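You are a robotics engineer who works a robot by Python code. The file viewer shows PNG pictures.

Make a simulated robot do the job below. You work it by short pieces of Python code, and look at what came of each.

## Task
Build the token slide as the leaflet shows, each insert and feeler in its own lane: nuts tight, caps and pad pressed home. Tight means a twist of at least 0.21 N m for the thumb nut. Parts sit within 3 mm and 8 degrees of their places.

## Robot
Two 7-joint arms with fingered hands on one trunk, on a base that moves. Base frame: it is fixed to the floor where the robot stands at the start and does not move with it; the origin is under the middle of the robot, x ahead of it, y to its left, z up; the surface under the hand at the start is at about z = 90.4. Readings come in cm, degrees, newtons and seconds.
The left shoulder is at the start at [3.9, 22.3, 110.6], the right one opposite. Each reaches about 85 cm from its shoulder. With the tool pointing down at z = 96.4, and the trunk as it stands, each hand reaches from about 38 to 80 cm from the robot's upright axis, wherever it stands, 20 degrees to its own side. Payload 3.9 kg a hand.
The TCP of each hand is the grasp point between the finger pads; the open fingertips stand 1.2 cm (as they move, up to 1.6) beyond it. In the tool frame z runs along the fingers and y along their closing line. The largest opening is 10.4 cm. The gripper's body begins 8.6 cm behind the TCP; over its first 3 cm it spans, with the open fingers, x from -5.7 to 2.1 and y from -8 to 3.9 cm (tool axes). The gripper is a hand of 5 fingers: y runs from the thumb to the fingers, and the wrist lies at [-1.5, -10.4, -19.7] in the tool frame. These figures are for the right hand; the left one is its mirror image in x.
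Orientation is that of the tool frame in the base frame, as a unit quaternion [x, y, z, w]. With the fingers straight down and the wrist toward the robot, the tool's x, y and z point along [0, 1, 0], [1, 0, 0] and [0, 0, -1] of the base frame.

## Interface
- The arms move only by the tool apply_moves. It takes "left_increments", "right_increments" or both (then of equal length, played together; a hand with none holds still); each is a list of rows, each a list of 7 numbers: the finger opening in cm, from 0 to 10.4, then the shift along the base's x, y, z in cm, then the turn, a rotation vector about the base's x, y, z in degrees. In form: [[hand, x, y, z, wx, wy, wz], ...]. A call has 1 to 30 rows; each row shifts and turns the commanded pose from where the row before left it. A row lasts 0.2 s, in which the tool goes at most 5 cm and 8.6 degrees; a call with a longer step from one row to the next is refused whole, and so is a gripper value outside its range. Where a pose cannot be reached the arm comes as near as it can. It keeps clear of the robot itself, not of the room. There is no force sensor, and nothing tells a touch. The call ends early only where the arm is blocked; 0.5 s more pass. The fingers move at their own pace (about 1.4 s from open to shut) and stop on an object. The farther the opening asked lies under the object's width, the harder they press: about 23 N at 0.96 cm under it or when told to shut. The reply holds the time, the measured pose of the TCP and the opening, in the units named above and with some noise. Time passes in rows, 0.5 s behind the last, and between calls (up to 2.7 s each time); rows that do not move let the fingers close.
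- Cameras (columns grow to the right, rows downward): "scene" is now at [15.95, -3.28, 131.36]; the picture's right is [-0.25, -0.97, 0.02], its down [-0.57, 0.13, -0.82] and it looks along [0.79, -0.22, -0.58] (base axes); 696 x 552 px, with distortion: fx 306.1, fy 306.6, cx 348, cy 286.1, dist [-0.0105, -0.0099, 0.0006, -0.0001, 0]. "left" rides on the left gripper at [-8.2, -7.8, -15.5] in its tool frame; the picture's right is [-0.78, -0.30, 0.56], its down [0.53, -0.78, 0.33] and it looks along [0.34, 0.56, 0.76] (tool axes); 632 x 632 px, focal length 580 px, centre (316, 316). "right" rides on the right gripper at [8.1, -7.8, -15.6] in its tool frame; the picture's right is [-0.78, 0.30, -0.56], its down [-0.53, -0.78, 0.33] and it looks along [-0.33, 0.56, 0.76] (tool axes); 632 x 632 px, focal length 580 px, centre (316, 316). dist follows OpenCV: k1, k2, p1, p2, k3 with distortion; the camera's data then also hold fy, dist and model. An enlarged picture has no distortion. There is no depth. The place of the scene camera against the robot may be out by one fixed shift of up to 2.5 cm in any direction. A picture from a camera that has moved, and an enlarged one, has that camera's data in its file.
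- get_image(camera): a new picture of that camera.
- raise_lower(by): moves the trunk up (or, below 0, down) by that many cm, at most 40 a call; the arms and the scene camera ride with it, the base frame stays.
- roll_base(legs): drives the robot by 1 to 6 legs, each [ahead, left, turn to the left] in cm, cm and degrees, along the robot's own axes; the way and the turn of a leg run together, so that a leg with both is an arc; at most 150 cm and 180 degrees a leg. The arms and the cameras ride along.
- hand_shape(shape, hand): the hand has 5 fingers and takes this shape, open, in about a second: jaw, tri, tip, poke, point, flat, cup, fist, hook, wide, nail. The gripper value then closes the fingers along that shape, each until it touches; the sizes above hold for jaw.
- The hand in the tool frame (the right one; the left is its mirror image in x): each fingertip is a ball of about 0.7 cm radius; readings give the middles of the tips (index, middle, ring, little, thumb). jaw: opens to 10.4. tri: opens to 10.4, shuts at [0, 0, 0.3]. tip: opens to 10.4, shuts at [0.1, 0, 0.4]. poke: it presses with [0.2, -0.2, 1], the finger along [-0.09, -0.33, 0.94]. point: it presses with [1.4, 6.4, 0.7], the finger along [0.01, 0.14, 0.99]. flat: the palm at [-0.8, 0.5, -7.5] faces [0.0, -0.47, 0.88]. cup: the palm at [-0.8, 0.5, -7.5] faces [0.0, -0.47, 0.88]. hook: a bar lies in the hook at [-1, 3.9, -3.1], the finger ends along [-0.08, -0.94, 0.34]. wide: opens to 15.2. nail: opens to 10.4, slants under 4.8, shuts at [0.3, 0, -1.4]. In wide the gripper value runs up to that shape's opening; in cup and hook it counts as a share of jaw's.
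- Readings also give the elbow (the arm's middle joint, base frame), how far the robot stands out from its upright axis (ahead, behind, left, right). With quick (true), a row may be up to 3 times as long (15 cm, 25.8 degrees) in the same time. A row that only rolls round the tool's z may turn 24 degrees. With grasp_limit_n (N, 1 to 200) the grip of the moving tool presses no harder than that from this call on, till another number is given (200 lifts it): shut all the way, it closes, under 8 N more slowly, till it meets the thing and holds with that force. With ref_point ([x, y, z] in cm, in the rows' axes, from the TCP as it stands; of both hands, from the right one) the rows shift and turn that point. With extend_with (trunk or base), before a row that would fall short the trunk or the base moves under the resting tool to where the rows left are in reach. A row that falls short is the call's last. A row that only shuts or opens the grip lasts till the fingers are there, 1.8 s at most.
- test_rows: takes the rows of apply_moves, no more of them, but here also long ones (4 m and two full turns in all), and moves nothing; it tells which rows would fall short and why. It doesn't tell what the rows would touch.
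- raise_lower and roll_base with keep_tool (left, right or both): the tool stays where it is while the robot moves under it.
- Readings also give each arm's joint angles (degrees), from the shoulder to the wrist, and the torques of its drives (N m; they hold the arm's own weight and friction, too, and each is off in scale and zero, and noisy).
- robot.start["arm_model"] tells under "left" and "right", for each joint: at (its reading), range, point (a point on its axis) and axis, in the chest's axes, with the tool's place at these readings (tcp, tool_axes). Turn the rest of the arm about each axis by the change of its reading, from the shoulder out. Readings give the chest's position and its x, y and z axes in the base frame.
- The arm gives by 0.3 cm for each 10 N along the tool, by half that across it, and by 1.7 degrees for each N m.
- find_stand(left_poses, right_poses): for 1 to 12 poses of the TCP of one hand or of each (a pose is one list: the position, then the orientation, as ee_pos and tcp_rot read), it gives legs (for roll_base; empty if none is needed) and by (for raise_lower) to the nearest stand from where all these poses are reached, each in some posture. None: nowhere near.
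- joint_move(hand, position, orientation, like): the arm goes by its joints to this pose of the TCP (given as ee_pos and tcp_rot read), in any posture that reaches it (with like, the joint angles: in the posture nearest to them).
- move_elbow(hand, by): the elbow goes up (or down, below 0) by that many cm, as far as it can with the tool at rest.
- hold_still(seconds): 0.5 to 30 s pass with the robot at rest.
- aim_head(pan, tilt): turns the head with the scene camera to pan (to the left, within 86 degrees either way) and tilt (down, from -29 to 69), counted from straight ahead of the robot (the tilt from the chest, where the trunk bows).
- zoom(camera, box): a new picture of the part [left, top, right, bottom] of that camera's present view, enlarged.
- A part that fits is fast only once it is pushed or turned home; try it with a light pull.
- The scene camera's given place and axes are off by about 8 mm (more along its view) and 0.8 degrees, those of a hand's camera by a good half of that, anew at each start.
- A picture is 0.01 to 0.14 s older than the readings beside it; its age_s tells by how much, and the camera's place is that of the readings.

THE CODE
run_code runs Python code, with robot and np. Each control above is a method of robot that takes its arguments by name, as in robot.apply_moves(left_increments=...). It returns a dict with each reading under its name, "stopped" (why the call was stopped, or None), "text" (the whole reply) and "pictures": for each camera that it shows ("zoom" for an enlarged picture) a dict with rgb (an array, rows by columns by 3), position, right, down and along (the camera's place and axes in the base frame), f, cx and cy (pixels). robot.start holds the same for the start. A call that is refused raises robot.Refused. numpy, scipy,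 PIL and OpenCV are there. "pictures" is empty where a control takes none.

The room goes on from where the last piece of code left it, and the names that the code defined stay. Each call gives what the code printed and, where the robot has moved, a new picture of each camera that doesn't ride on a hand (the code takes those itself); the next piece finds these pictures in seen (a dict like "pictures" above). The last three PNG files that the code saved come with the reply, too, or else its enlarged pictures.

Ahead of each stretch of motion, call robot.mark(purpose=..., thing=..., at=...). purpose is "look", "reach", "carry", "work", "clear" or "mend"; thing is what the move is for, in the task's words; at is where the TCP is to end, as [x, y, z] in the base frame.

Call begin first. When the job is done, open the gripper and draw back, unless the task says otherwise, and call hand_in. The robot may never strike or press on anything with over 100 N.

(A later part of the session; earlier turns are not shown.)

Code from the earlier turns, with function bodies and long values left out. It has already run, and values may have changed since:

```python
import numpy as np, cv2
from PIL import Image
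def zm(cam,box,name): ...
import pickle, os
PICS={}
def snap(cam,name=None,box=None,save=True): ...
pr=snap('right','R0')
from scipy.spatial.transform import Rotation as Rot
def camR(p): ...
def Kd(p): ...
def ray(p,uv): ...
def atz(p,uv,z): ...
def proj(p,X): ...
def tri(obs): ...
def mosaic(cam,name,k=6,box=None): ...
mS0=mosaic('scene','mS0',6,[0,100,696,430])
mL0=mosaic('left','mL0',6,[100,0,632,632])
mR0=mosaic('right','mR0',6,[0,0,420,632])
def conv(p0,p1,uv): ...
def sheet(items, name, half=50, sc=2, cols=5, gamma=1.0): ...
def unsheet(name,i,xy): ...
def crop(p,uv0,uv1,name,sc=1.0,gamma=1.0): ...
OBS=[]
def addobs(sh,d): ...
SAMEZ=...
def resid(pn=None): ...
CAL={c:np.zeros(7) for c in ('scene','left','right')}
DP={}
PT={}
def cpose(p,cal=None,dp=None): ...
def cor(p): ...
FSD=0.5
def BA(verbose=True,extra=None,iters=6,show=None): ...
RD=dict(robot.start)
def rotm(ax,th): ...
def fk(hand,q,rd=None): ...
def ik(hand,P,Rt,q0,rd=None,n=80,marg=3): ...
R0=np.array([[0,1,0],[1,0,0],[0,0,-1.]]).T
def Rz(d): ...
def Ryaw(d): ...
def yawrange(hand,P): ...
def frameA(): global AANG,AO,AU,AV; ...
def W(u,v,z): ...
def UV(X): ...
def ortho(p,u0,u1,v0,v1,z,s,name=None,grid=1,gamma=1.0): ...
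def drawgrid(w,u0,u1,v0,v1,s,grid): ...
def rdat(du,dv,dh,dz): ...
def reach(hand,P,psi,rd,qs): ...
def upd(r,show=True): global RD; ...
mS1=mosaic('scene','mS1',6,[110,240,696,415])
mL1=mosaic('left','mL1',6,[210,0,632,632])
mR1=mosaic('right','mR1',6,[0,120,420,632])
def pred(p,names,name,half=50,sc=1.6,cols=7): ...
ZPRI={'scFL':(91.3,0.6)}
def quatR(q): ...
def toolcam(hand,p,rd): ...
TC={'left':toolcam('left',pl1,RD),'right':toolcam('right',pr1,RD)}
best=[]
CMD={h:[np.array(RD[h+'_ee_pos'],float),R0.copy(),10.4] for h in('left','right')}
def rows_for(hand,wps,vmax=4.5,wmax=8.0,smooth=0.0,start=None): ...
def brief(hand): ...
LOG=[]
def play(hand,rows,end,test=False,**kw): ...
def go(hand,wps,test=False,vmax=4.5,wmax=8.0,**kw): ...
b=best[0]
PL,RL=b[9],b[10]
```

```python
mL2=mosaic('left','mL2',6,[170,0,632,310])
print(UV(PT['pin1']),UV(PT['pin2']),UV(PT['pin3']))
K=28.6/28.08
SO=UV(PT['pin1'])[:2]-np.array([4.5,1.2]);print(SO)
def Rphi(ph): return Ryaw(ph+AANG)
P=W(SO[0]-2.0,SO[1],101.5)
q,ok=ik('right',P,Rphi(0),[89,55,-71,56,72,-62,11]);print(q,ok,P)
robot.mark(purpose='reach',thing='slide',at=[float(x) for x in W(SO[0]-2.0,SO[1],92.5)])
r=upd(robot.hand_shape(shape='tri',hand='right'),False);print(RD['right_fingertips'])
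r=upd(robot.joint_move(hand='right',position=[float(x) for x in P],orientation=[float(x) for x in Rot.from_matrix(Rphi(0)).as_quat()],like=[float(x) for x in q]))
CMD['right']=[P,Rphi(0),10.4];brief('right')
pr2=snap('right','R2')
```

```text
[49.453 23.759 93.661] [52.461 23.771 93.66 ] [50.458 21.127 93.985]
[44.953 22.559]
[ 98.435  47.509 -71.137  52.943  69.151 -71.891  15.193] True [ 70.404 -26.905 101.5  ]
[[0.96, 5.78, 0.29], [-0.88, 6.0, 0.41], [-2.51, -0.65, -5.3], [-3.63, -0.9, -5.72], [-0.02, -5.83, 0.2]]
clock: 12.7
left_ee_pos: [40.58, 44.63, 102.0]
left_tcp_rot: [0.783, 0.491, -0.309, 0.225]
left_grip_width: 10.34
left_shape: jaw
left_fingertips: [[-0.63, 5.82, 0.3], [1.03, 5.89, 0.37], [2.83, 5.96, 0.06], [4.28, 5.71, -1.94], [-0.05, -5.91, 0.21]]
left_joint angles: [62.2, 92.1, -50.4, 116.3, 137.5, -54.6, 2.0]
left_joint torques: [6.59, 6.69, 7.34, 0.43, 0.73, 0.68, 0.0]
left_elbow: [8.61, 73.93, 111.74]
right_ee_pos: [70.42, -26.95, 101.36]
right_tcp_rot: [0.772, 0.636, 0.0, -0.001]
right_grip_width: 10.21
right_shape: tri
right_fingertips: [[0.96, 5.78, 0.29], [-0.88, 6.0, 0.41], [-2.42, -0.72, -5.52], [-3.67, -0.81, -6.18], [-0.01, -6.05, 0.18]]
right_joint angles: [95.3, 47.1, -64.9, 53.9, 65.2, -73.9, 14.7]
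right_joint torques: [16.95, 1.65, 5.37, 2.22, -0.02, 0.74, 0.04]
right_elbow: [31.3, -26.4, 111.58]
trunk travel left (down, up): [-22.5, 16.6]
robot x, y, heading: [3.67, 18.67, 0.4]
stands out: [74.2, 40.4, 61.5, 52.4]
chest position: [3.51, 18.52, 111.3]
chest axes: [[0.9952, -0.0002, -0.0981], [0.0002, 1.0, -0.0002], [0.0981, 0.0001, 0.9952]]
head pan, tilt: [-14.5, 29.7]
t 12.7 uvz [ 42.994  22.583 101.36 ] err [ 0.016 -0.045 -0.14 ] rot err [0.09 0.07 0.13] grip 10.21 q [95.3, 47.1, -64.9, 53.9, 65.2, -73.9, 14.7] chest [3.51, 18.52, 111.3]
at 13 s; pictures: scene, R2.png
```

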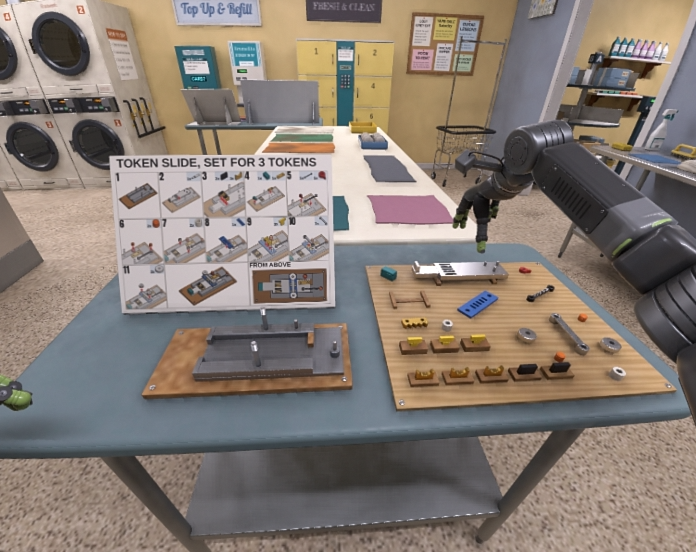

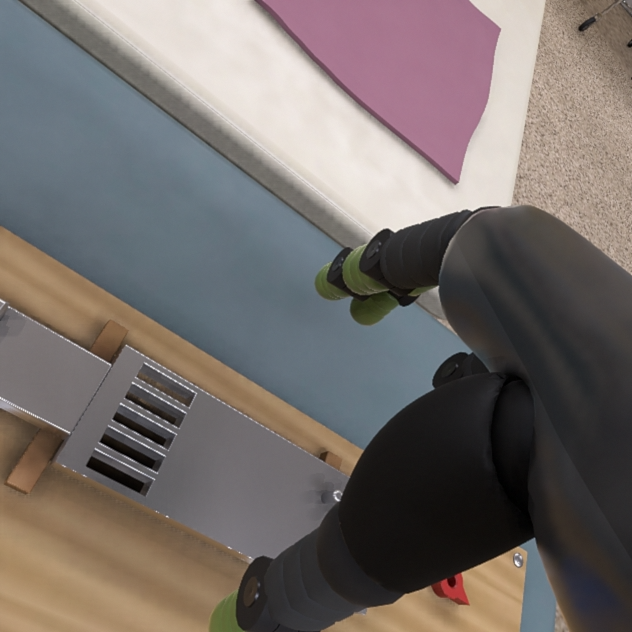

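```python
mR2=mosaic('right','mR2',6,[0,280,540,632])
mS2=mosaic('scene','mS2',6,[360,190,560,320])
zs=92.65
new=dict(slNL=(-7.5,-2.8),slFL=(-7.5,2.8),slNR=(8.5,-2.8),slFR=(8.5,2.8),slotNL=(-6.4,-2.45),slotNR=(-3.6,-2.45),slotFL=(-6.4,2.45),slotFR=(-3.6,2.45))
for n,(u,v) in new.items(): PT[n]=W(SO[0]+u,SO[1]+v,zs)
pred([mR0,mR1,mS0],list(new),'a.png',50,1.6,8)
pred([mR2,mS2],list(new)+['pin1','scFR','pawl'],'b.png',80,1,8)
pred([mL2],[n for n in PT if n not in new],'c.png',50,1.6,8)
```

```text
[(0, 'slNL'), (1, 'slFL'), (2, 'slNR'), (3, 'slFR'), (4, 'slotNL'), (5, 'slotNR'), (6, 'slotFL'), (7, 'slotFR'), (8, 'slNL'), (9, 'slFL'), (10, 'slNR'), (11, 'slFR'), (12, 'slotNL'), (13, 'slotNR'), (14, 'slotFL'), (15, 'slotFR'), (16, 'slNL'), (17, 'slFL'), (18, 'slNR'), (19, 'slFR'), (20, 'slotNL'), (21, 'slotNR'), (22, 'slotFL'), (23, 'slotFR')]
[(0, 'slNL'), (1, 'slFL'), (2, 'slNR'), (3, 'slFR'), (4, 'slotNL'), (5, 'slotNR'), (6, 'slotFL'), (7, 'slotFR'), (8, 'pin1'), (9, 'scFR'), (10, 'pawl'), (11, 'slNL'), (12, 'slFL'), (13, 'slNR'), (14, 'slFR'), (15, 'slotNL'), (16, 'slotNR'), (17, 'slotFL'), (18, 'slotFR'), (19, 'pin1'), (20, 'scFR'), (21, 'pawl')]
[(0, 'asFL'), (1, 'asFR'), (2, 'asNL'), (3, 'asNR'), (4, 'brL'), (5, 'brR'), (6, 'pawl'), (7, 'pin3'), (8, 'ppin'), (9, 'rkL'), (10, 'rkR'), (11, 'scFL'), (12, 'spB'), (13, 'spin'), (14, 'studF'), (15, 'studN')]
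at 13 s; pictures: a.png, b.png, c.png
```

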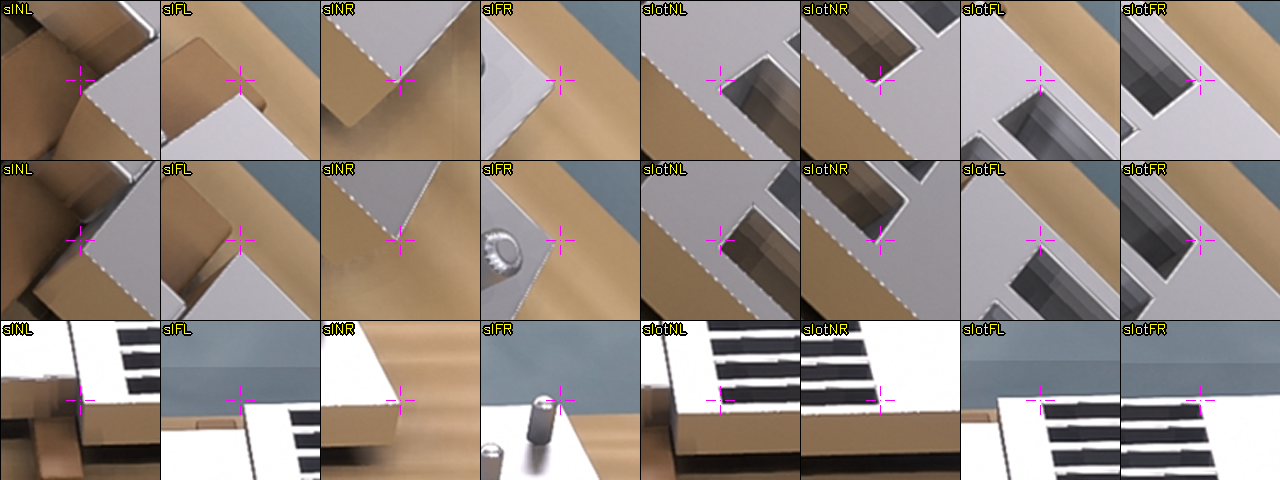

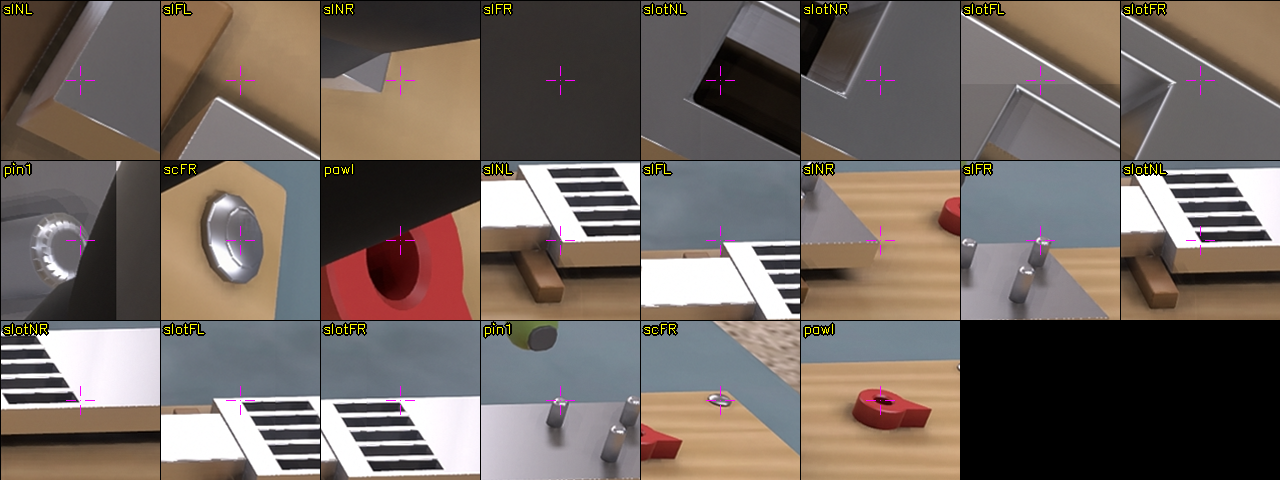

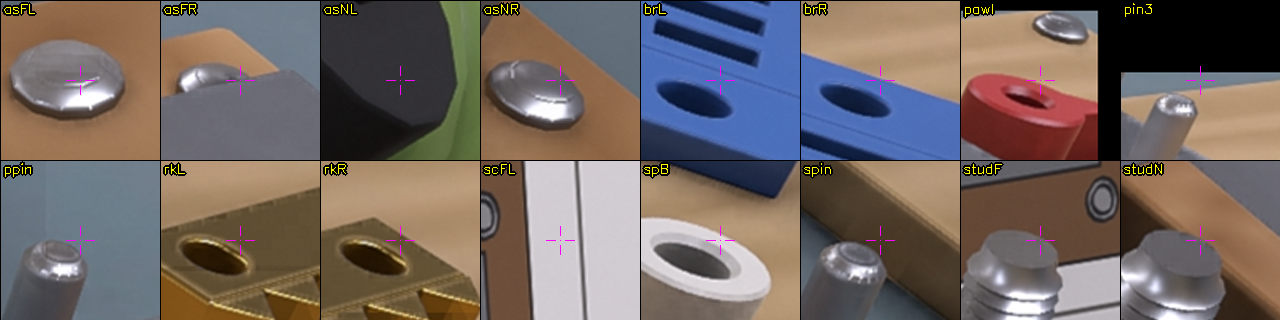

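```python
addobs('a.png',{0:(85,92),1:(240,95),2:(398,84),3:(555,87),4:(720,90),5:(876,86),6:(1041,89),7:(1197,83),8:(83,249),9:(242,254),10:(396,240),11:(556,240),12:(720,246),13:(877,243),14:(1041,247),15:(1196,241),16:(82,403),17:(243,405),18:(400,401)})
addobs('b.png',{0:(55,101),1:(218,97),2:(382,92),4:(689,101),5:(845,95),6:(1018,87),7:(1174,83),8:(64,248),9:(233,238),11:(561,241),12:(723,242),13:(878,241),19:(560,400),20:(719,400),21:(878,399)})
addobs('c.png',{0:(68,79),3:(535,95),4:(694,99),5:(855,100),6:(1028,98),7:(1175,100),8:(57,250),9:(213,256),10:(374,255),12:(698,256),13:(854,252),14:(1021,246),15:(1180,252)})
SAMEZ.append(list(new))
import inspect
DPS=np.array([.06,.06,.06,.08,.08,.08])
def BA(verbose=True,extra=None,iters=6,show=None):
    pts=sorted({o[1] for o in OBS}); pics=sorted({o[0] for o in OBS}); cams=['scene','left','right']
    for n in pts:
        if n not in PT:
            ob=[(cor(PICS[a]),uv) for a,b,uv in OBS if b==n]
            PT[n]=tri(ob)[0] if len(ob)>1 else atz(*ob[0],92.)
    x=np.concatenate([CAL[c] for c in cams]+[DP.get(p,np.zeros(6)) for p in pics]+[PT[n] for n in pts])
    op=21+6*len(pics); pi={n:i for i,n in enumerate(pts)}
    by={p:([pi[b] for a,b,uv in OBS if a==p],np.array([uv for a,b,uv in OBS if a==p])) for p in pics}
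    cache={}
    def res(x,raw=False):
        P=x[op:].reshape(-1,3); r=[];rr={};r2=[]
        for j,pn in enumerate(pics):
            p=PICS[pn];ci=cams.index(p['cam'])
            dp=x[21+6*j:27+6*j]
            key=(pn,x[7*ci:7*ci+7].tobytes(),dp.tobytes())
            if key not in cache: cache[key]=cpose(p,x[7*ci:7*ci+7],dp)
            o,R,f=cache[key]
            idx,uv=by[pn]; c=(P[idx]-o)@R.T
            e=(c[:,:2]/c[:,2:]-(uv-[p['cx'],p['cy']])/f)*c[:,2:]
            rr[pn]=(idx,e)
            r.append((e/(0.022 if p['cam']=='scene' else 0.012)).ravel())
            r2.append(dp/DPS)
        if raw: return rr
        r2.append(x[0:7]/[1.5,1.5,1.5,.6,.6,.6,FSD]);r2.append(x[7:14]/[.3,.3,.5,.3,.3,.3,FSD]);r2.append(x[14:21]/[.3,.3,.5,.3,.3,.3,FSD])
        for g in SAMEZ:
            g=[pi[n] for n in g if n in pi]
            if len(g)>1: r2.append((P[g,2]-P[g,2].mean())/0.01)
        r2.append((P[:,2]-92.5)/30)
        for n,(z,s) in ZPRI.items():
            if n in pi: r2.append([(P[pi[n],2]-z)/s])
        if extra: r2.append(extra({n:P[i] for n,i in pi.items()}))
        r=np.concatenate(r); return np.concatenate([r]+r2),len(r)
    for it in range(iters):
        r,no=res(x); J=np.empty((len(r),len(x)))
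        for k in range(len(x)):
            y=x.copy();y[k]+=1e-4;J[:,k]=(res(y)[0]-r)/1e-4
        w=np.ones(len(r))
        if it>1: w[:no]=1/np.sqrt(np.maximum(1,np.abs(r[:no])/2))
        Jw=J*w[:,None];H=Jw.T@Jw
        dx=-np.linalg.solve(H+1e-6*np.eye(len(x)),Jw.T@(r*w)); x=x+dx
        if it>2 and np.abs(dx).max()<2e-3: break
    for i,c in enumerate(cams): CAL[c]=x[7*i:7*i+7]
    for j,p in enumerate(pics): DP[p]=x[21+6*j:27+6*j]
    for n,i in pi.items(): PT[n]=x[op+3*i:op+3*i+3]
    sd=np.sqrt(np.diag(np.linalg.pinv(H)))
    print('chi2 %.1f'%(res(x)[0]**2).sum(),'dof',len(r)-len(x))
    for i,c in enumerate(cams): print(c,CAL[c],'sd',sd[7*i:7*i+7])
    for pn,(idx,e) in res(x,True).items():
        m=np.linalg.norm(e,axis=1); print(pn,'rms %.3f'%np.sqrt((m**2).mean()),'worst',pts[idx[m.argmax()]],'%.3f'%m.max(),'dp',DP[pn])
    frameA()
    for n,i in pi.items():
        if (verbose and show is None) or (show and n in show): print(n,UV(PT[n]),'sd',sd[op+3*i:op+3*i+3])
ZPRI={}
BA()
```

```text
chi2 236.4 dof 242
scene [ 0.779  1.602  1.426  0.151 -0.324 -0.686 -0.338] sd [0.128 0.194 0.175 0.068 0.084 0.07  0.143]
left [-0.365 -0.382  0.186 -0.225  0.011  0.575 -0.146] sd [0.145 0.19  0.186 0.075 0.088 0.085 0.26 ]
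right [-0.229  0.119  0.354 -0.099 -0.131  0.204  0.03 ] sd [0.154 0.178 0.135 0.09  0.078 0.08  0.218]
mL0 rms 0.006 worst asNR 0.010 dp [ 0.061  0.017  0.061  0.036 -0.003  0.008]
mL1 rms 0.007 worst ppin 0.010 dp [-0.03  -0.014 -0.035 -0.022  0.022  0.035]
mL2 rms 0.013 worst pawl 0.026 dp [-0.015 -0.004 -0.012 -0.057 -0.016  0.009]
mR0 rms 0.014 worst barF 0.035 dp [-0.056  0.053 -0.03   0.061 -0.025  0.049]
mR1 rms 0.014 worst barF 0.033 dp [ 0.043  0.01   0.026  0.005 -0.007  0.002]
mR2 rms 0.011 worst slFL 0.014 dp [-0.002 -0.061 -0.007 -0.077  0.037 -0.039]
mS0 rms 0.023 worst pawl 0.051 dp [ 0.014  0.014  0.004  0.024 -0.014 -0.025]
mS1 rms 0.034 worst pawl 0.139 dp [ 0.019 -0.036 -0.025  0.    -0.005  0.012]
mS2 rms 0.043 worst pawl 0.090 dp [-0.032  0.02   0.018 -0.017  0.019  0.   ]
AO [56.753 19.517 90.953] ang -11.08783540900414 28.480679432795025 11.577404281297587
asFL [-14.237   5.767  90.957] sd [0.192 0.101 0.136]
asFR [14.249  5.789 90.953] sd [0.187 0.095 0.136]
asNL [-14.244  -5.767  90.953] sd [0.194 0.107 0.136]
asNR [14.232 -5.789 90.95 ] sd [0.189 0.097 0.135]
barF [55.904  5.728 91.855] sd [0.195 0.112 0.142]
barN [55.678 -2.242 91.855] sd [0.196 0.111 0.142]
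brL [39.685  9.205 91.057] sd [0.19  0.102 0.14 ]
brR [46.28  13.728 91.059] sd [0.192 0.106 0.141]
eyeL [54.866 12.464 91.369] sd [0.195 0.113 0.144]
eyeR [61.529 15.898 91.371] sd [0.199 0.12  0.144]
nutA [47.525  1.382 91.97 ] sd [0.192 0.105 0.142]
nutB [61.301 -1.891 91.968] sd [0.199 0.116 0.142]
pawl [59.367 23.512 91.374] sd [0.198 0.122 0.146]
pin1 [49.36  23.68  93.491] sd [0.193 0.112 0.144]
pin2 [52.366 23.694 93.491] sd [0.194 0.115 0.144]
pin3 [50.371 21.104 93.771] sd [0.193 0.112 0.144]
ppin [ 6.473  3.978 94.632] sd [0.186 0.096 0.137]
rkL [26.776  6.362 91.382] sd [0.187 0.096 0.138]
rkR [29.765  6.523 91.392] sd [0.187 0.097 0.138]
scFL [22.327 27.025 90.544] sd [0.19  0.1   0.143]
scFR [65.53  27.056 90.544] sd [0.203 0.13  0.143]
scNL [ 22.299 -10.074  90.545] sd [0.191 0.099 0.143]
scNR [ 65.426 -10.095  90.547] sd [0.204 0.12  0.142]
slFL [37.485 25.227 92.402] sd [0.191 0.105 0.143]
slFR [53.36  25.269 92.4  ] sd [0.196 0.116 0.143]
slNL [37.465 19.7   92.401] sd [0.19  0.103 0.143]
slNR [53.361 19.698 92.407] sd [0.195 0.113 0.143]
slotFL [38.536 24.948 92.401] sd [0.191 0.106 0.143]
slotFR [41.26  24.956 92.402] sd [0.191 0.107 0.143]
slotNL [38.526 20.026 92.406] sd [0.19  0.104 0.143]
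slotNR [41.267 20.03  92.403] sd [0.191 0.105 0.143]
spA [57.826 -7.706 91.873] sd [0.198 0.112 0.14 ]
spB [34.014  4.887 91.877] sd [0.189 0.099 0.139]
spin [12.936 -1.383 94.587] sd [0.187 0.097 0.137]
studF [ 1.314  3.982 97.644] sd [0.186 0.098 0.137]
studN [ 1.298 -3.982 97.639] sd [0.188 0.1   0.137]
at 13 s; pictures: none, as the robot has not moved
```

```python
OBS=[o for o in OBS if not(o[1]=='pawl' and o[0] in('mS0','mR0'))]
BA(show=['pawl','slNL','studF','scFL'])
MOUNT=[toolcam('right',pr,robot.start),TC['right'],toolcam('right',pr2,RD)]
for m in MOUNT: print(m[0],m[1].ravel())
def mount():
    t=(np.sum([m[0] for m in MOUNT],0)+3*np.array([8.1,-7.8,-15.6]))/(len(MOUNT)+3)
    return t,Rot.from_matrix([m[1] for m in MOUNT]).mean().as_matrix()
def toolof(p):
    """true tool pose belonging to a (corrected) right-camera picture"""
    c=cor(p);cal=CAL['right'];R2=camR(c)
    Rn=Rot.from_rotvec(np.radians(cal[3:6])).as_matrix().T@R2
    o=np.array(c['position'])-Rn.T@cal[:3]
    t,Rm=mount();Rt=Rn.T@Rm
    return o-Rt@t,Rt
def circle3(c,X,r):
    d=X-np.array(c['position']);d/=np.linalg.norm(d);a=np.cross(d,[0,0,1.]);a/=np.linalg.norm(a);b=np.cross(d,a)
    return np.array([X+r*(np.cos(t)*a+np.sin(t)*b) for t in np.linspace(0,2*np.pi,25)])
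def ring(X,r,Rm=np.eye(3)): return np.array([X+Rm@np.array([r*np.cos(t),r*np.sin(t),0]) for t in np.linspace(0,2*np.pi,33)])
def draw(p,polys,name=None,col=(255,0,255),box=None,sc=1.0,gamma=1.0,img=None):
    c=cor(p)
    if box is None: box=[0,0,p['rgb'].shape[1],p['rgb'].shape[0]]
    A=np.array([[sc,0,-sc*box[0]],[0,sc,-sc*box[1]]],float)
    w=img if img is not None else cv2.warpAffine(p['rgb'],A,(int((box[2]-box[0])*sc),int((box[3]-box[1])*sc)),flags=cv2.INTER_CUBIC)
    if gamma!=1 and img is None: w=(255*(w/255.)**gamma).astype(np.uint8)
    for pl_ in polys:
        uv=(np.atleast_2d(proj(c,pl_))-box[:2])*sc
        cv2.polylines(w,[np.round(np.clip(uv,-1e4,1e4)*16).astype(np.int32)],False,col,1,cv2.LINE_AA,4)
    if name: Image.fromarray(w).save(name)
    return w
def around(p,X,rad):
    c=cor(p);uv=proj(c,X);r=rad*c['f']/((np.array(X)-c['position'])@c['along']);return [uv[0]-r,uv[1]-r,uv[0]+r,uv[1]+r]
Pt,Rt=toolof(mR2);print(Pt,UV(Pt))
tips=[Pt+Rt@np.array(t) for t in RD['right_fingertips']]
pz=snap('right','zz',box=[200,200,420,420],save=False);pz['name']='mR2'
w1=draw(pz,[circle3(cor(pz),t,0.7) for t in tips])
w2=draw(mS2,[circle3(cor(mS2),t,0.7) for t in tips],box=around(mS2,Pt,9),sc=632/(2*(around(mS2,Pt,9)[2]-around(mS2,Pt,9)[0])/2))
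Image.fromarray(np.hstack([w1,cv2.resize(w2,(632,632))])).save('a.png')
ortho(mS1,-10,15,-7,7,92.85,50,'b.png',gamma=0.7)
ortho(mL2,-10,15,-7,7,92.85,50,'c.png',gamma=0.7)
```

```text
chi2 230.9 dof 238
scene [ 0.786  1.595  1.394  0.144 -0.305 -0.674 -0.255] sd [0.128 0.194 0.175 0.068 0.084 0.07  0.146]
left [-0.379 -0.39   0.207 -0.223  0.011  0.586 -0.174] sd [0.145 0.19  0.187 0.075 0.088 0.085 0.261]
right [-0.245  0.095  0.342 -0.111 -0.148  0.228  0.061] sd [0.154 0.178 0.136 0.09  0.078 0.081 0.22 ]
mL0 rms 0.006 worst asNR 0.010 dp [ 0.063  0.016  0.059  0.04  -0.006  0.012]
mL1 rms 0.007 worst ppin 0.009 dp [-0.031 -0.013 -0.032 -0.022  0.027  0.039]
mL2 rms 0.011 worst pawl 0.018 dp [-0.016 -0.003 -0.013 -0.064 -0.019  0.005]
mR0 rms 0.013 worst barF 0.035 dp [-0.062  0.076 -0.025  0.02  -0.036  0.044]
mR1 rms 0.014 worst barF 0.035 dp [ 0.043 -0.006  0.027  0.027 -0.     0.001]
mR2 rms 0.011 worst slFL 0.014 dp [ 0.003 -0.068 -0.012 -0.06   0.037 -0.032]
mS0 rms 0.021 worst slNL 0.041 dp [ 0.019  0.009  0.002  0.027 -0.015 -0.02 ]
mS1 rms 0.035 worst pawl 0.153 dp [ 0.015 -0.031 -0.023 -0.    -0.006  0.009]
mS2 rms 0.048 worst pawl 0.104 dp [-0.035  0.021  0.018 -0.02   0.021 -0.   ]
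AO [56.763 19.525 90.959] ang -11.063792176233951 28.481140550469785 11.57607900716104
pawl [59.347 23.471 91.401] sd [0.199 0.127 0.147]
scFL [22.331 27.02  90.553] sd [0.19  0.1   0.143]
slNL [37.465 19.696 92.406] sd [0.19  0.103 0.143]
studF [ 1.313  3.984 97.648] sd [0.186 0.098 0.137]
[  8.201  -7.633 -15.608] [-0.777  0.292 -0.557 -0.532 -0.777  0.335 -0.335  0.557  0.76 ]
[  8.235  -7.822 -15.515] [-0.776  0.293 -0.558 -0.534 -0.777  0.334 -0.335  0.557  0.76 ]
[  8.318  -7.735 -15.658] [-0.775  0.297 -0.557 -0.536 -0.777  0.331 -0.335  0.555  0.761]
[ 70.453 -26.882 101.401] [ 42.917  22.341 101.401]
at 13 s; pictures: a.png, b.png, c.png
```

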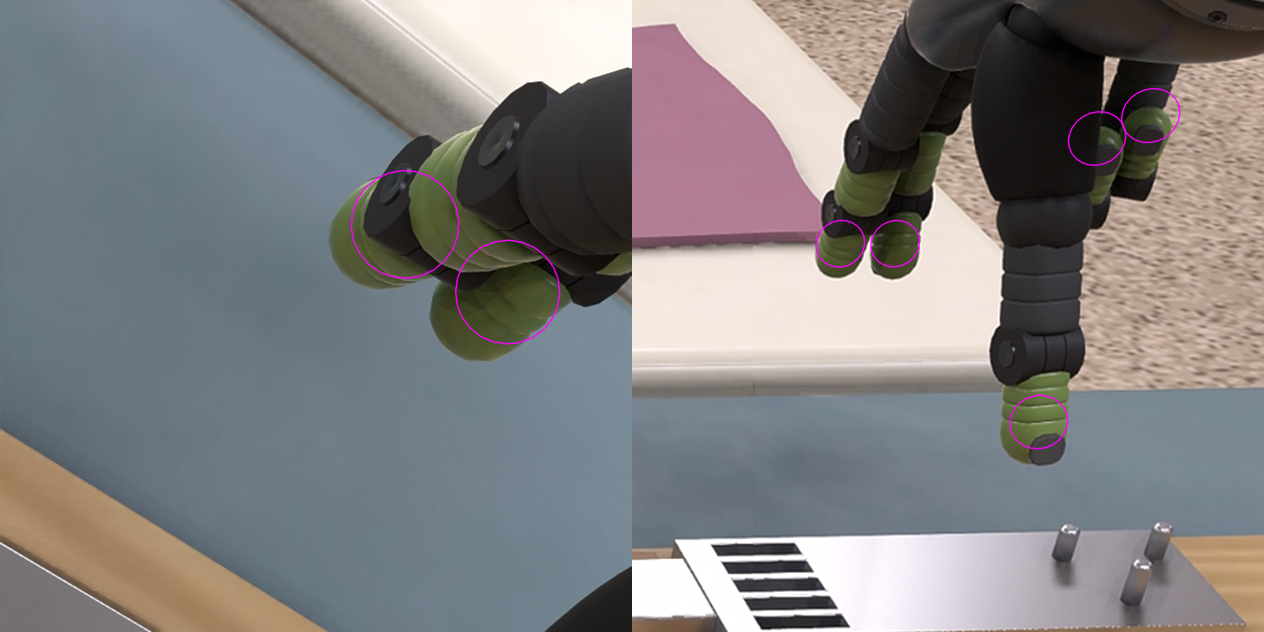

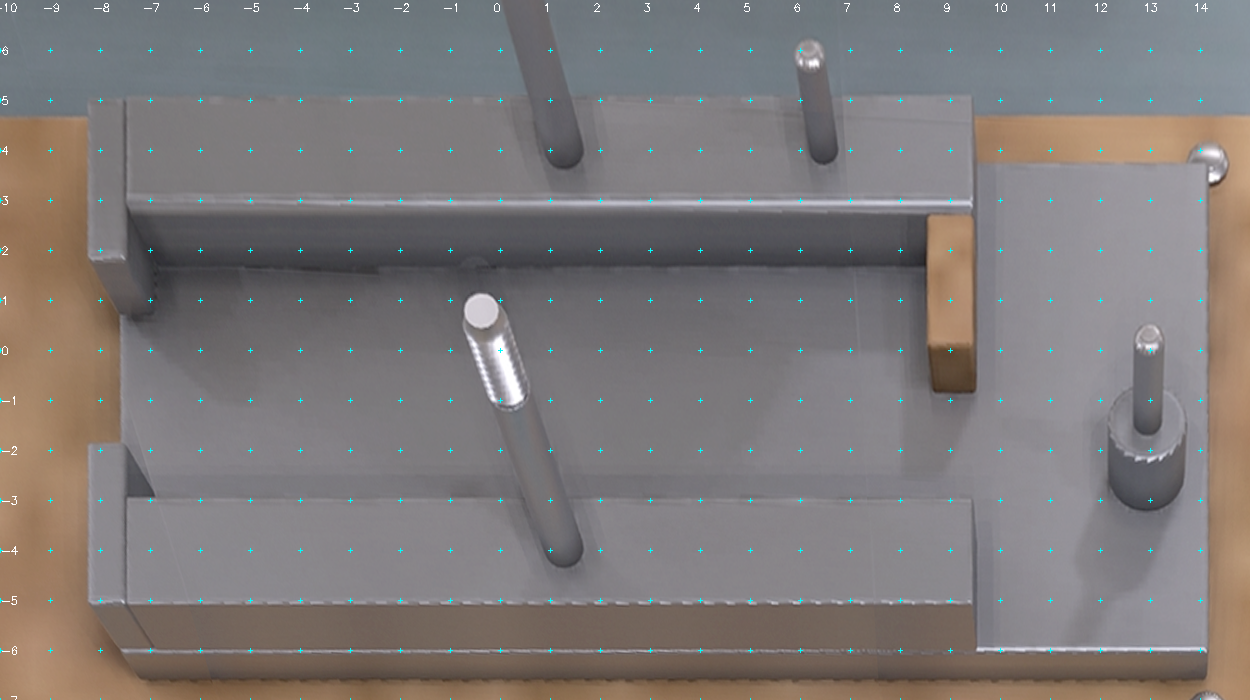

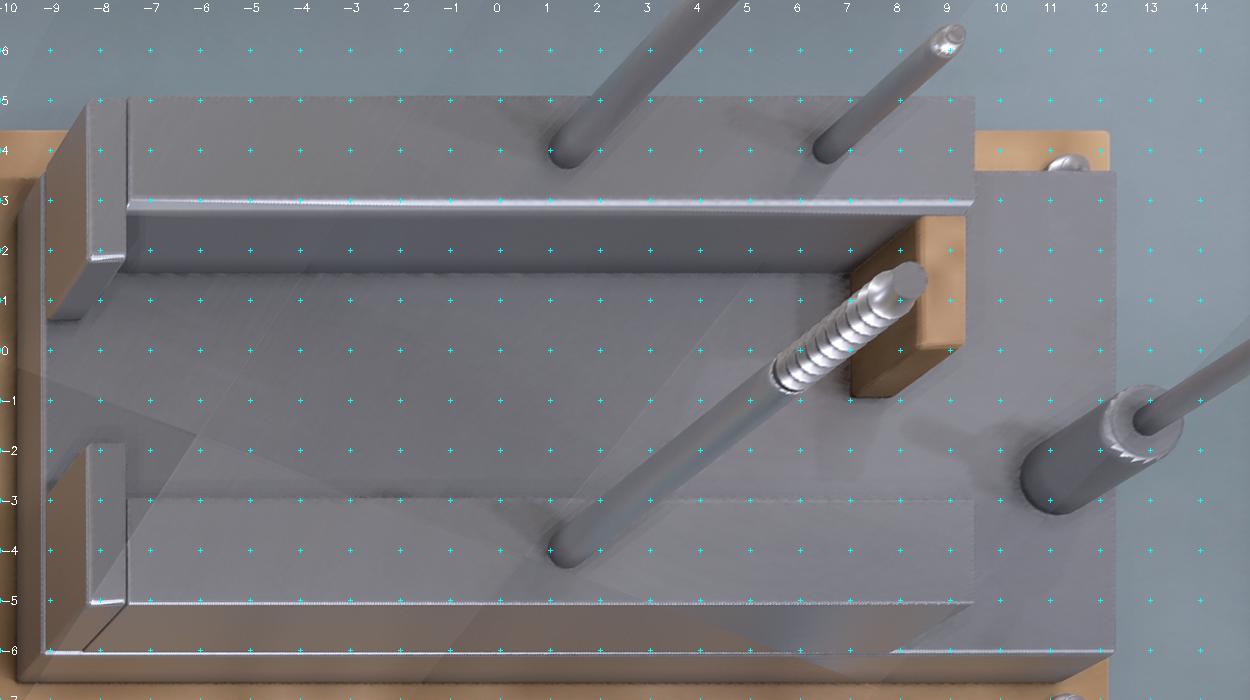

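```python
def tipcam(hand,tips,cal):
    t,Rm=mount() if hand=='right' else (np.array([-8.27,-7.88,-15.45]),TC['left'][1])
    o=t+Rm.T@cal[:3];R2=Rot.from_rotvec(np.radians(cal[3:6])).as_matrix()@Rm
    return o,R2
def toolpic(hand,p,cal=None):
    """picture with its pose expressed in the tool frame"""
    cal=CAL[hand] if cal is None else cal
    o,R2=tipcam(hand,None,cal);q=dict(p);q.pop('_R',None);q.update(position=o,right=R2[0],down=R2[1],along=R2[2],f=p['f']*(1+cal[6]/100),cor=True);return q
pzl=snap('left',box=[190,230,350,390]);pzl2=snap('left',box=[330,540,422,632])
pzr=snap('right',box=[290,210,450,370]);pzr2=snap('right',box=[190,540,282,632])
ims=[]
for h,p in (('left',pzl),('right',pzr)):
    q=toolpic(h,p);w=draw(q,[circle3(q,np.array(t),0.7) for t in RD[h+'_fingertips']],gamma=0.7)
    q=toolpic(h,p,np.zeros(7));w=draw(q,[circle3(q,np.array(t),0.7) for t in RD[h+'_fingertips']],img=w,col=(0,255,255))
    ims.append(w)
Image.fromarray(np.hstack(ims)).save('a.png')
for h in('left','right'): print(h,tipcam(h,None,CAL[h])[0]-tipcam(h,None,np.zeros(7))[0])
print(pzl['position'],mL2['position'])
```

```text
left [ 0.155  0.529 -0.185]
right [0.025 0.044 0.428]
[ 34.83  52.83 118.26] [ 34.71  52.9  118.41]
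at 13 s; pictures: a.png
```

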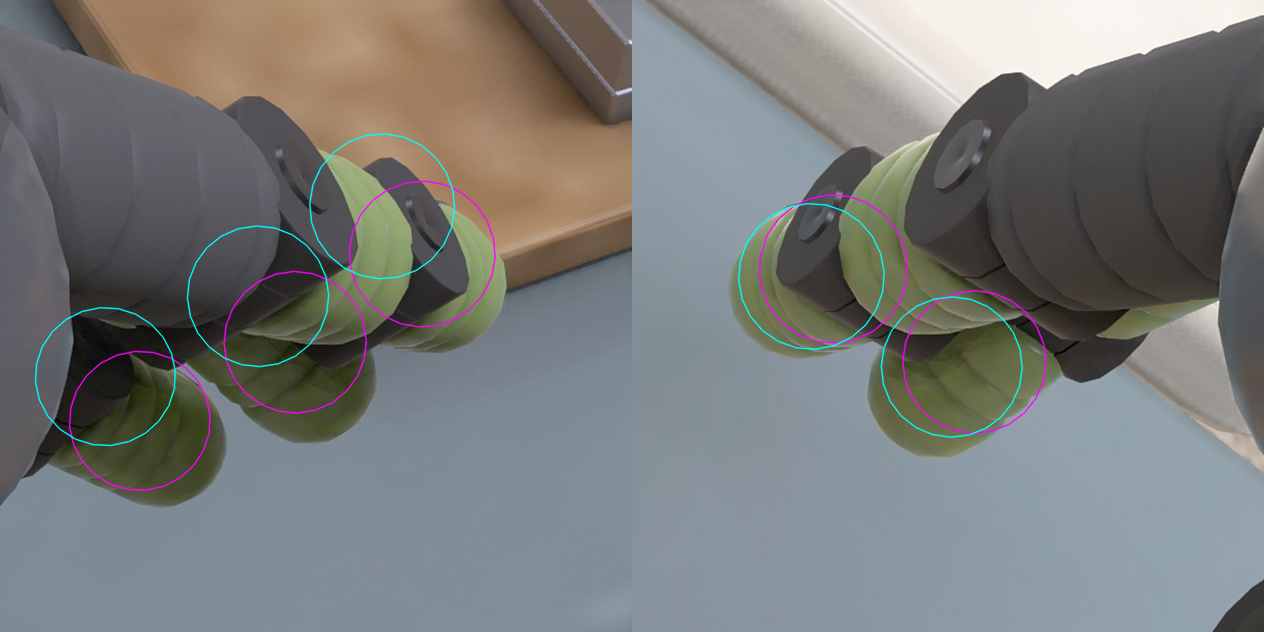

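```python
def gridplane(Pt,Rt,x,ys,zs):
    L=[]
    for y in ys: L.append(np.array([Pt+Rt@np.array([x,y,z]) for z in (zs[0],zs[-1])]))
    for z in zs: L.append(np.array([Pt+Rt@np.array([x,y,z]) for y in (ys[0],ys[-1])]))
    return L
pz=snap('scene',box=[425,150,541,262]);pz['name']='mS2'
w1=draw(pz,gridplane(Pt,Rt,-2.5,[-2,0,2,4],[-6,-4,-2,0]),gamma=0.6)
pz2=snap('right',box=[380,260,560,440]);pz2['name']='mR2'
w2=draw(pz2,gridplane(Pt,Rt,-2.5,[-2,0,2,4],[-6,-4,-2,0]),gamma=0.5)
Image.fromarray(w1).save('a.png');Image.fromarray(w2).save('b.png')
print(proj(cor(pz),Pt+Rt@[-2.5,4,0]),proj(cor(pz),Pt+Rt@[-2.5,-2,0]),proj(cor(pz2),Pt+Rt@[-2.5,4,0]),proj(cor(pz2),Pt+Rt@[-2.5,-2,0]))
```

```text
[298.401 373.593] [354.88  430.574] [ 80.323 358.754] [-61.539 906.396]
at 13 s; pictures: a.png, b.png
```

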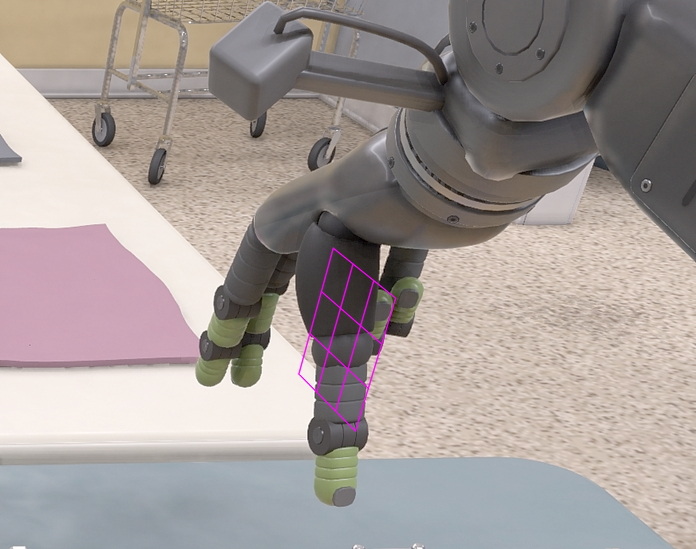

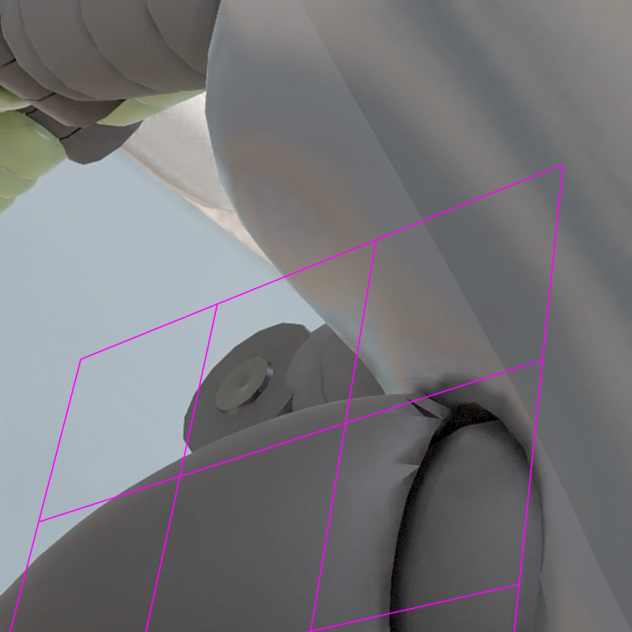

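```python
def rel(hand,du=0,dv=0,dz=0): return CMD[hand][0]+du*AU+dv*AV+np.array([0,0,dz])
H='right'
SO=np.array([44.88,22.47])
OFF=Pt-CMD[H][0];print('true-cmd',OFF)
G=W(SO[0]-1.9,SO[1],93.4)
go(H,[(G+[0,0,3],Rphi(0),7.4),(G,None,7.2,1.6)],vmax=3)
print(RD['right_fingertips'])
def cam_at(cam,name,X,rad,save=True):
    p0=snap(cam);b=around(p0,X,rad);Hh,Ww=p0['rgb'].shape[:2]
    w=min(max(b[2]-b[0],Ww/6),Ww);h=w*Hh/Ww
    x=min(max((b[0]+b[2]-w)/2,0),Ww-w);y=min(max((b[1]+b[3]-h)/2,0),Hh-h)
    p=snap(cam,box=[int(x),int(y),int(x+w),int(y+h)]);p['cx']-=.5;p['cy']-=.5;p['name']=name;PICS[name]=p
    pickle.dump(p,open('pics/%s.pkl'%name,'wb'))
    if cam=='right' and len(MOUNT)<200: MOUNT.append(toolcam('right',p,RD))
    return p
p1=cam_at('right','r3',G,6);p2=cam_at('scene','s3',G,6)
Pt,Rt=toolof(p1);print(UV(Pt))
tips=[Pt+Rt@(np.array(t)+[0,0,0.4]) for t in RD['right_fingertips']]
sl=[np.array([PT[n] for n in('slNL','slNR','slFR','slFL','slNL')])]
draw(p1,[circle3(cor(p1),t,0.7) for t in tips]+sl,'a.png');draw(p2,[circle3(cor(p2),t,0.7) for t in tips]+sl,'b.png')
```

```text
true-cmd [ 0.048  0.023 -0.099]
t 14.0 uvz [43.183 22.584 93.37 ] err [ 0.073 -0.221 -0.03 ] rot err [0.09 0.07 0.03] grip 7.16 q [88.1, 49.6, -68.3, 57.2, 66.3, -65.0, 17.8] chest [3.74, 18.7, 110.82]
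[[0.94, 4.25, 0.42], [-0.96, 4.32, 0.44], [-2.42, -0.72, -5.52], [-3.64, -0.84, -6.23], [0.04, -4.39, 0.34]]
[43.079 22.444 93.393]
at 14 s; pictures: scene, a.png, b.png
```

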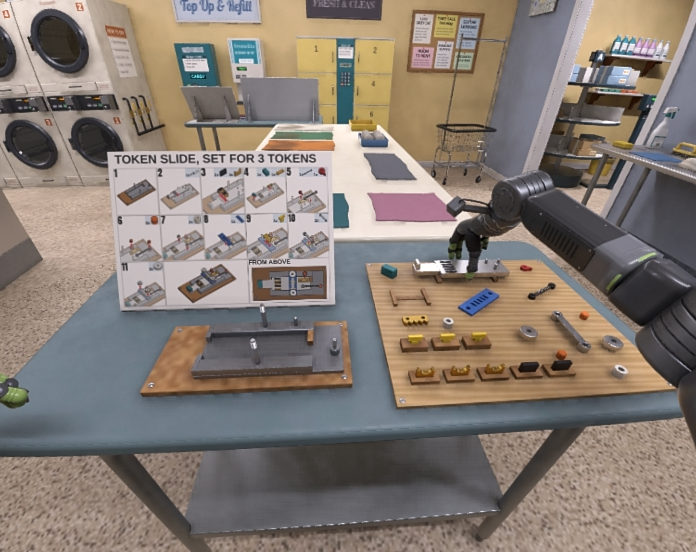

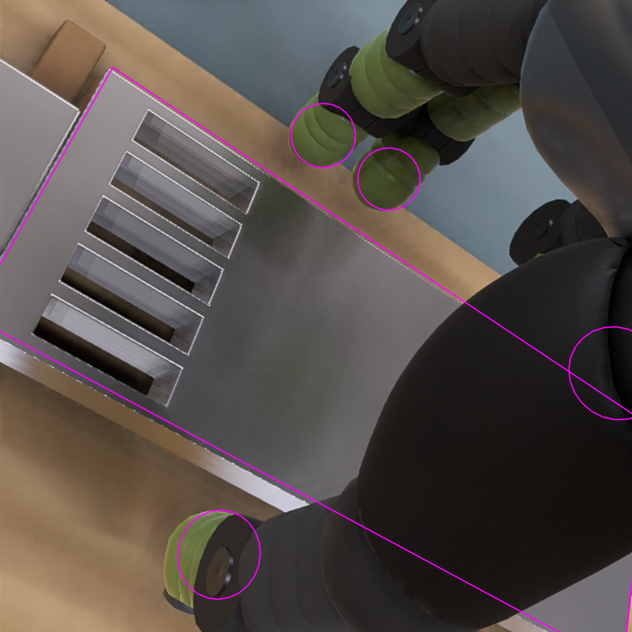

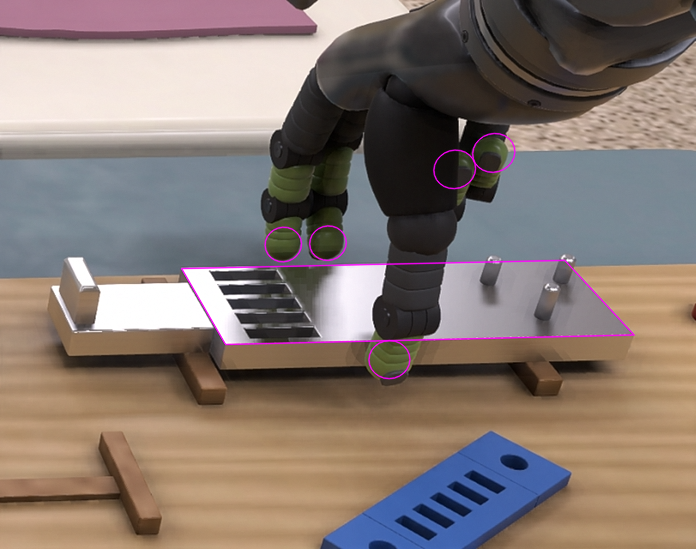

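```python
go(H,[(rel(H,0,0,-0.52),None,6.6),(None,None,4.5)],grasp_limit_n=14)
print(RD['right_fingertips'])
p1=cam_at('right','r4',G,6);p2=cam_at('scene','s4',G,6)
Pt,Rt=toolof(p1);print(UV(Pt))
tips=[Pt+Rt@(np.array(t)+[0,0,0.4]) for t in RD['right_fingertips']]
draw(p1,[circle3(cor(p1),t,0.7) for t in tips]+sl,'a.png');draw(p2,[circle3(cor(p2),t,0.7) for t in tips]+sl,'b.png')
```

```text
t 15.6 uvz [43.015 22.561 92.89 ] err [ 0.083 -0.051  0.01 ] rot err [0.09 0.07 0.19] grip 4.96 q [87.5, 49.6, -68.3, 57.3, 66.2, -64.5, 18.0] chest [3.75, 18.71, 110.82]
[[0.87, 3.24, 0.45], [-0.91, 3.19, 0.34], [-2.46, -0.7, -6.11], [-3.59, -0.72, -6.74], [0.0, -3.48, 0.32]]
[43.022 22.611 92.877]
at 16 s; pictures: scene, a.png, b.png
```

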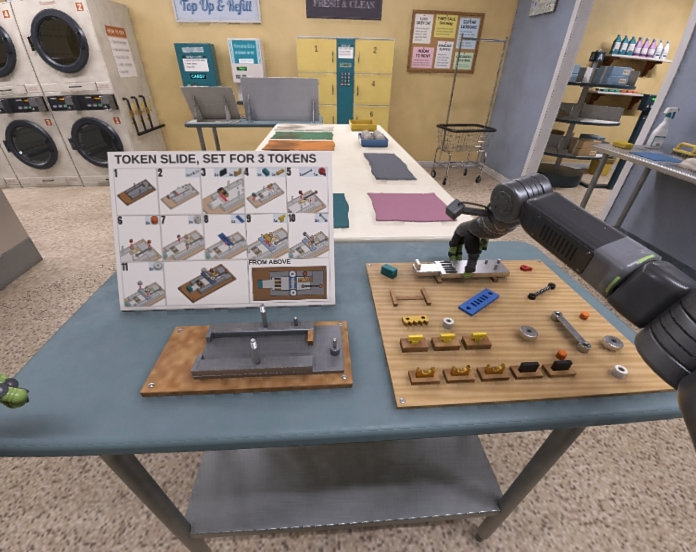

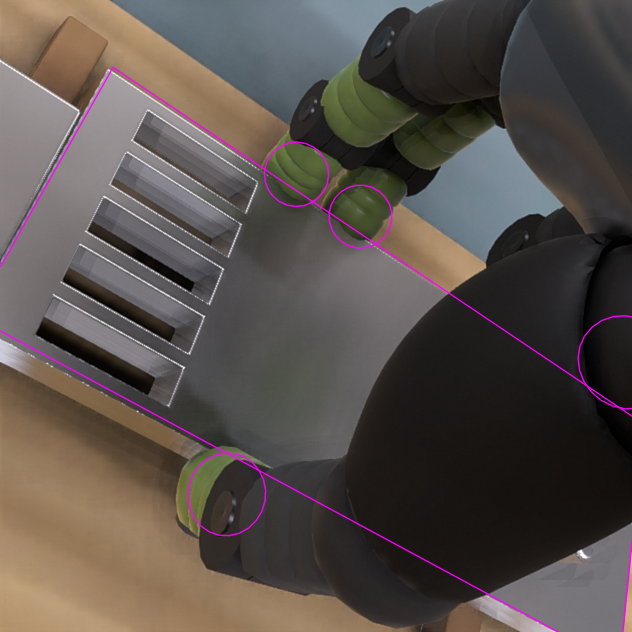

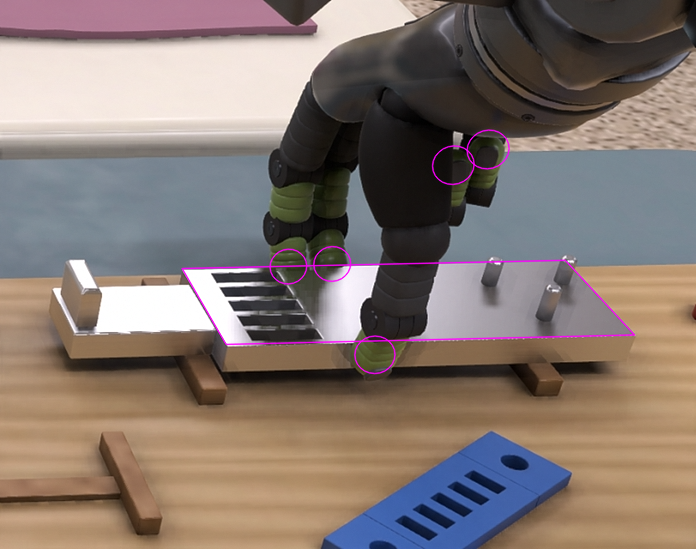

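```python
robot.mark(purpose='carry',thing='slide',at=[float(x) for x in W(-1.9,0,94.3)])
go(H,[(rel(H,0,0,0.8),None,None,0.8),(rel(H,0,-0.3,3.0),None,None,1.2)])
print(RD['right_fingertips'])
p1=cam_at('right','r5',CMD[H][0],7);p2=cam_at('scene','s5',CMD[H][0],10)
Pt5,Rt5=toolof(p1);print(UV(Pt5))
sl5=[(Rt5@Rt.T@(sl[0]-Pt).T).T+Pt5]
draw(p1,sl5,'a.png');draw(p2,sl5,'b.png')
```

```text
t 16.8 uvz [43.154 22.262 95.83 ] err [ 0.057 -0.189 -0.05 ] rot err [ 0.16 -0.02  0.03] grip 4.97 q [90.3, 49.8, -67.3, 58.0, 66.1, -68.2, 17.7] chest [3.78, 18.68, 110.82]
[[0.87, 3.24, 0.45], [-0.92, 3.23, 0.4], [-2.53, -0.52, -6.5], [-3.63, -0.62, -6.94], [0.0, -3.48, 0.32]]
[42.951 22.317 95.776]
at 17 s; pictures: scene, a.png, b.png
```

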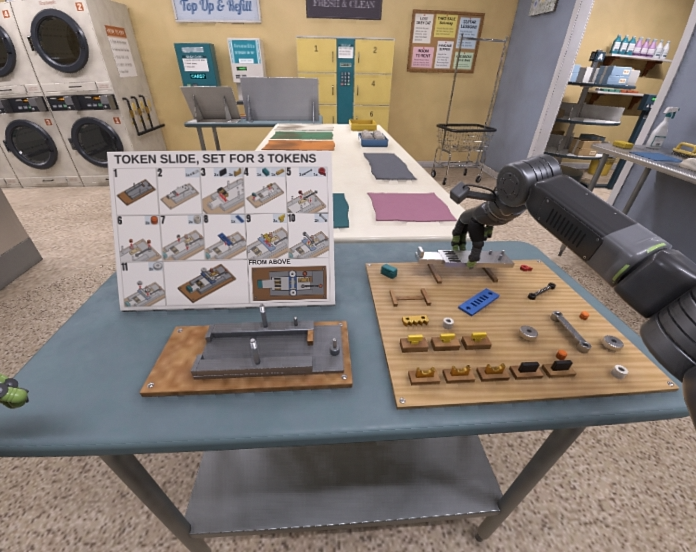

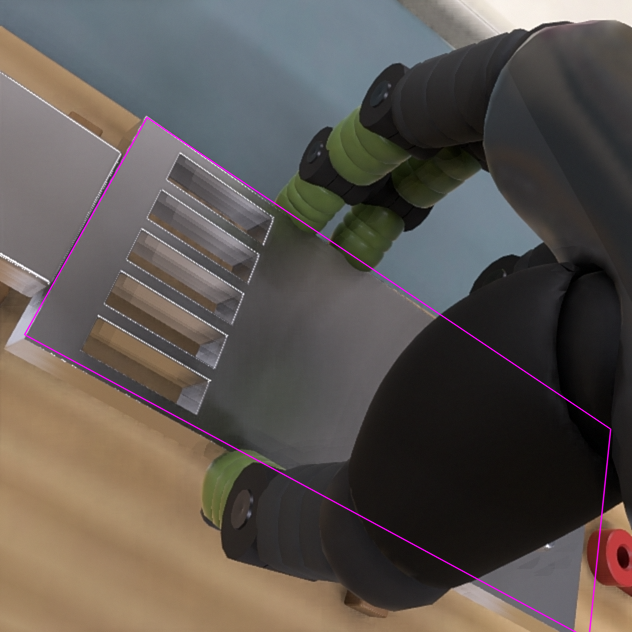

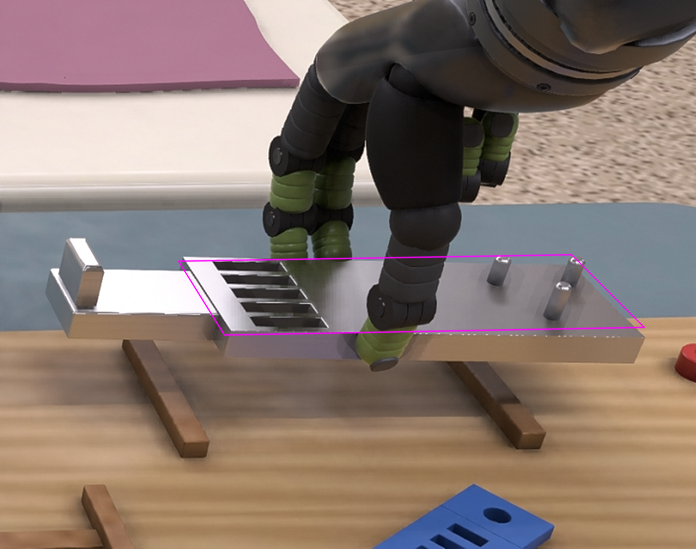

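```python
go(H,[(W(37,13,99.5),None,None),(W(28,4,101),None,None),(W(16,0.5,101.2),None,None),(W(2,0,101.2),None,None),(W(-1.6,0.1,100.4),None,None,2.5),(W(-1.9,0.1,99.0),None,None,1.5),(W(-1.9,0.1,95.8),None,None,1.6)],vmax=4)
print(RD['right_fingertips'])
T=W(-1.5,0,93.5)
p1=cam_at('right','r6',T,9);p2=cam_at('scene','s6',T,13);p3=cam_at('left','l6',T,11)
Pt6,Rt6=toolof(p1);print(UV(Pt6))
sl6=[(Rt6@Rt.T@(sl[0]-Pt).T).T+Pt6]
def rect(u0,u1,v0,v1,z): return np.array([W(u0,v0,z),W(u1,v0,z),W(u1,v1,z),W(u0,v1,z),W(u0,v0,z)])
rails=[rect(-7.47,9.47,-5.07,-2.97,92.83),rect(-7.47,9.47,2.97,5.07,92.83)]
for p,n in ((p1,'a'),(p2,'b'),(p3,'c')): draw(p,sl6+rails,n+'.png',sc=1.5,gamma=0.8)
```

```text
t 21.6 uvz [-2.028  0.13  95.89 ] err [0.054 0.12  0.09 ] rot err [0.09 0.07 0.19] grip 4.97 q [96.6, 10.1, -81.6, 91.5, 53.6, -98.2, 86.9] chest [3.79, 18.92, 110.81]
[[0.87, 3.24, 0.45], [-0.92, 3.23, 0.4], [-2.44, -0.43, -6.5], [-3.63, -0.62, -6.94], [0.0, -3.48, 0.32]]
[-2.037  0.143 95.905]
at 22 s; pictures: scene, a.png, b.png, c.png
```

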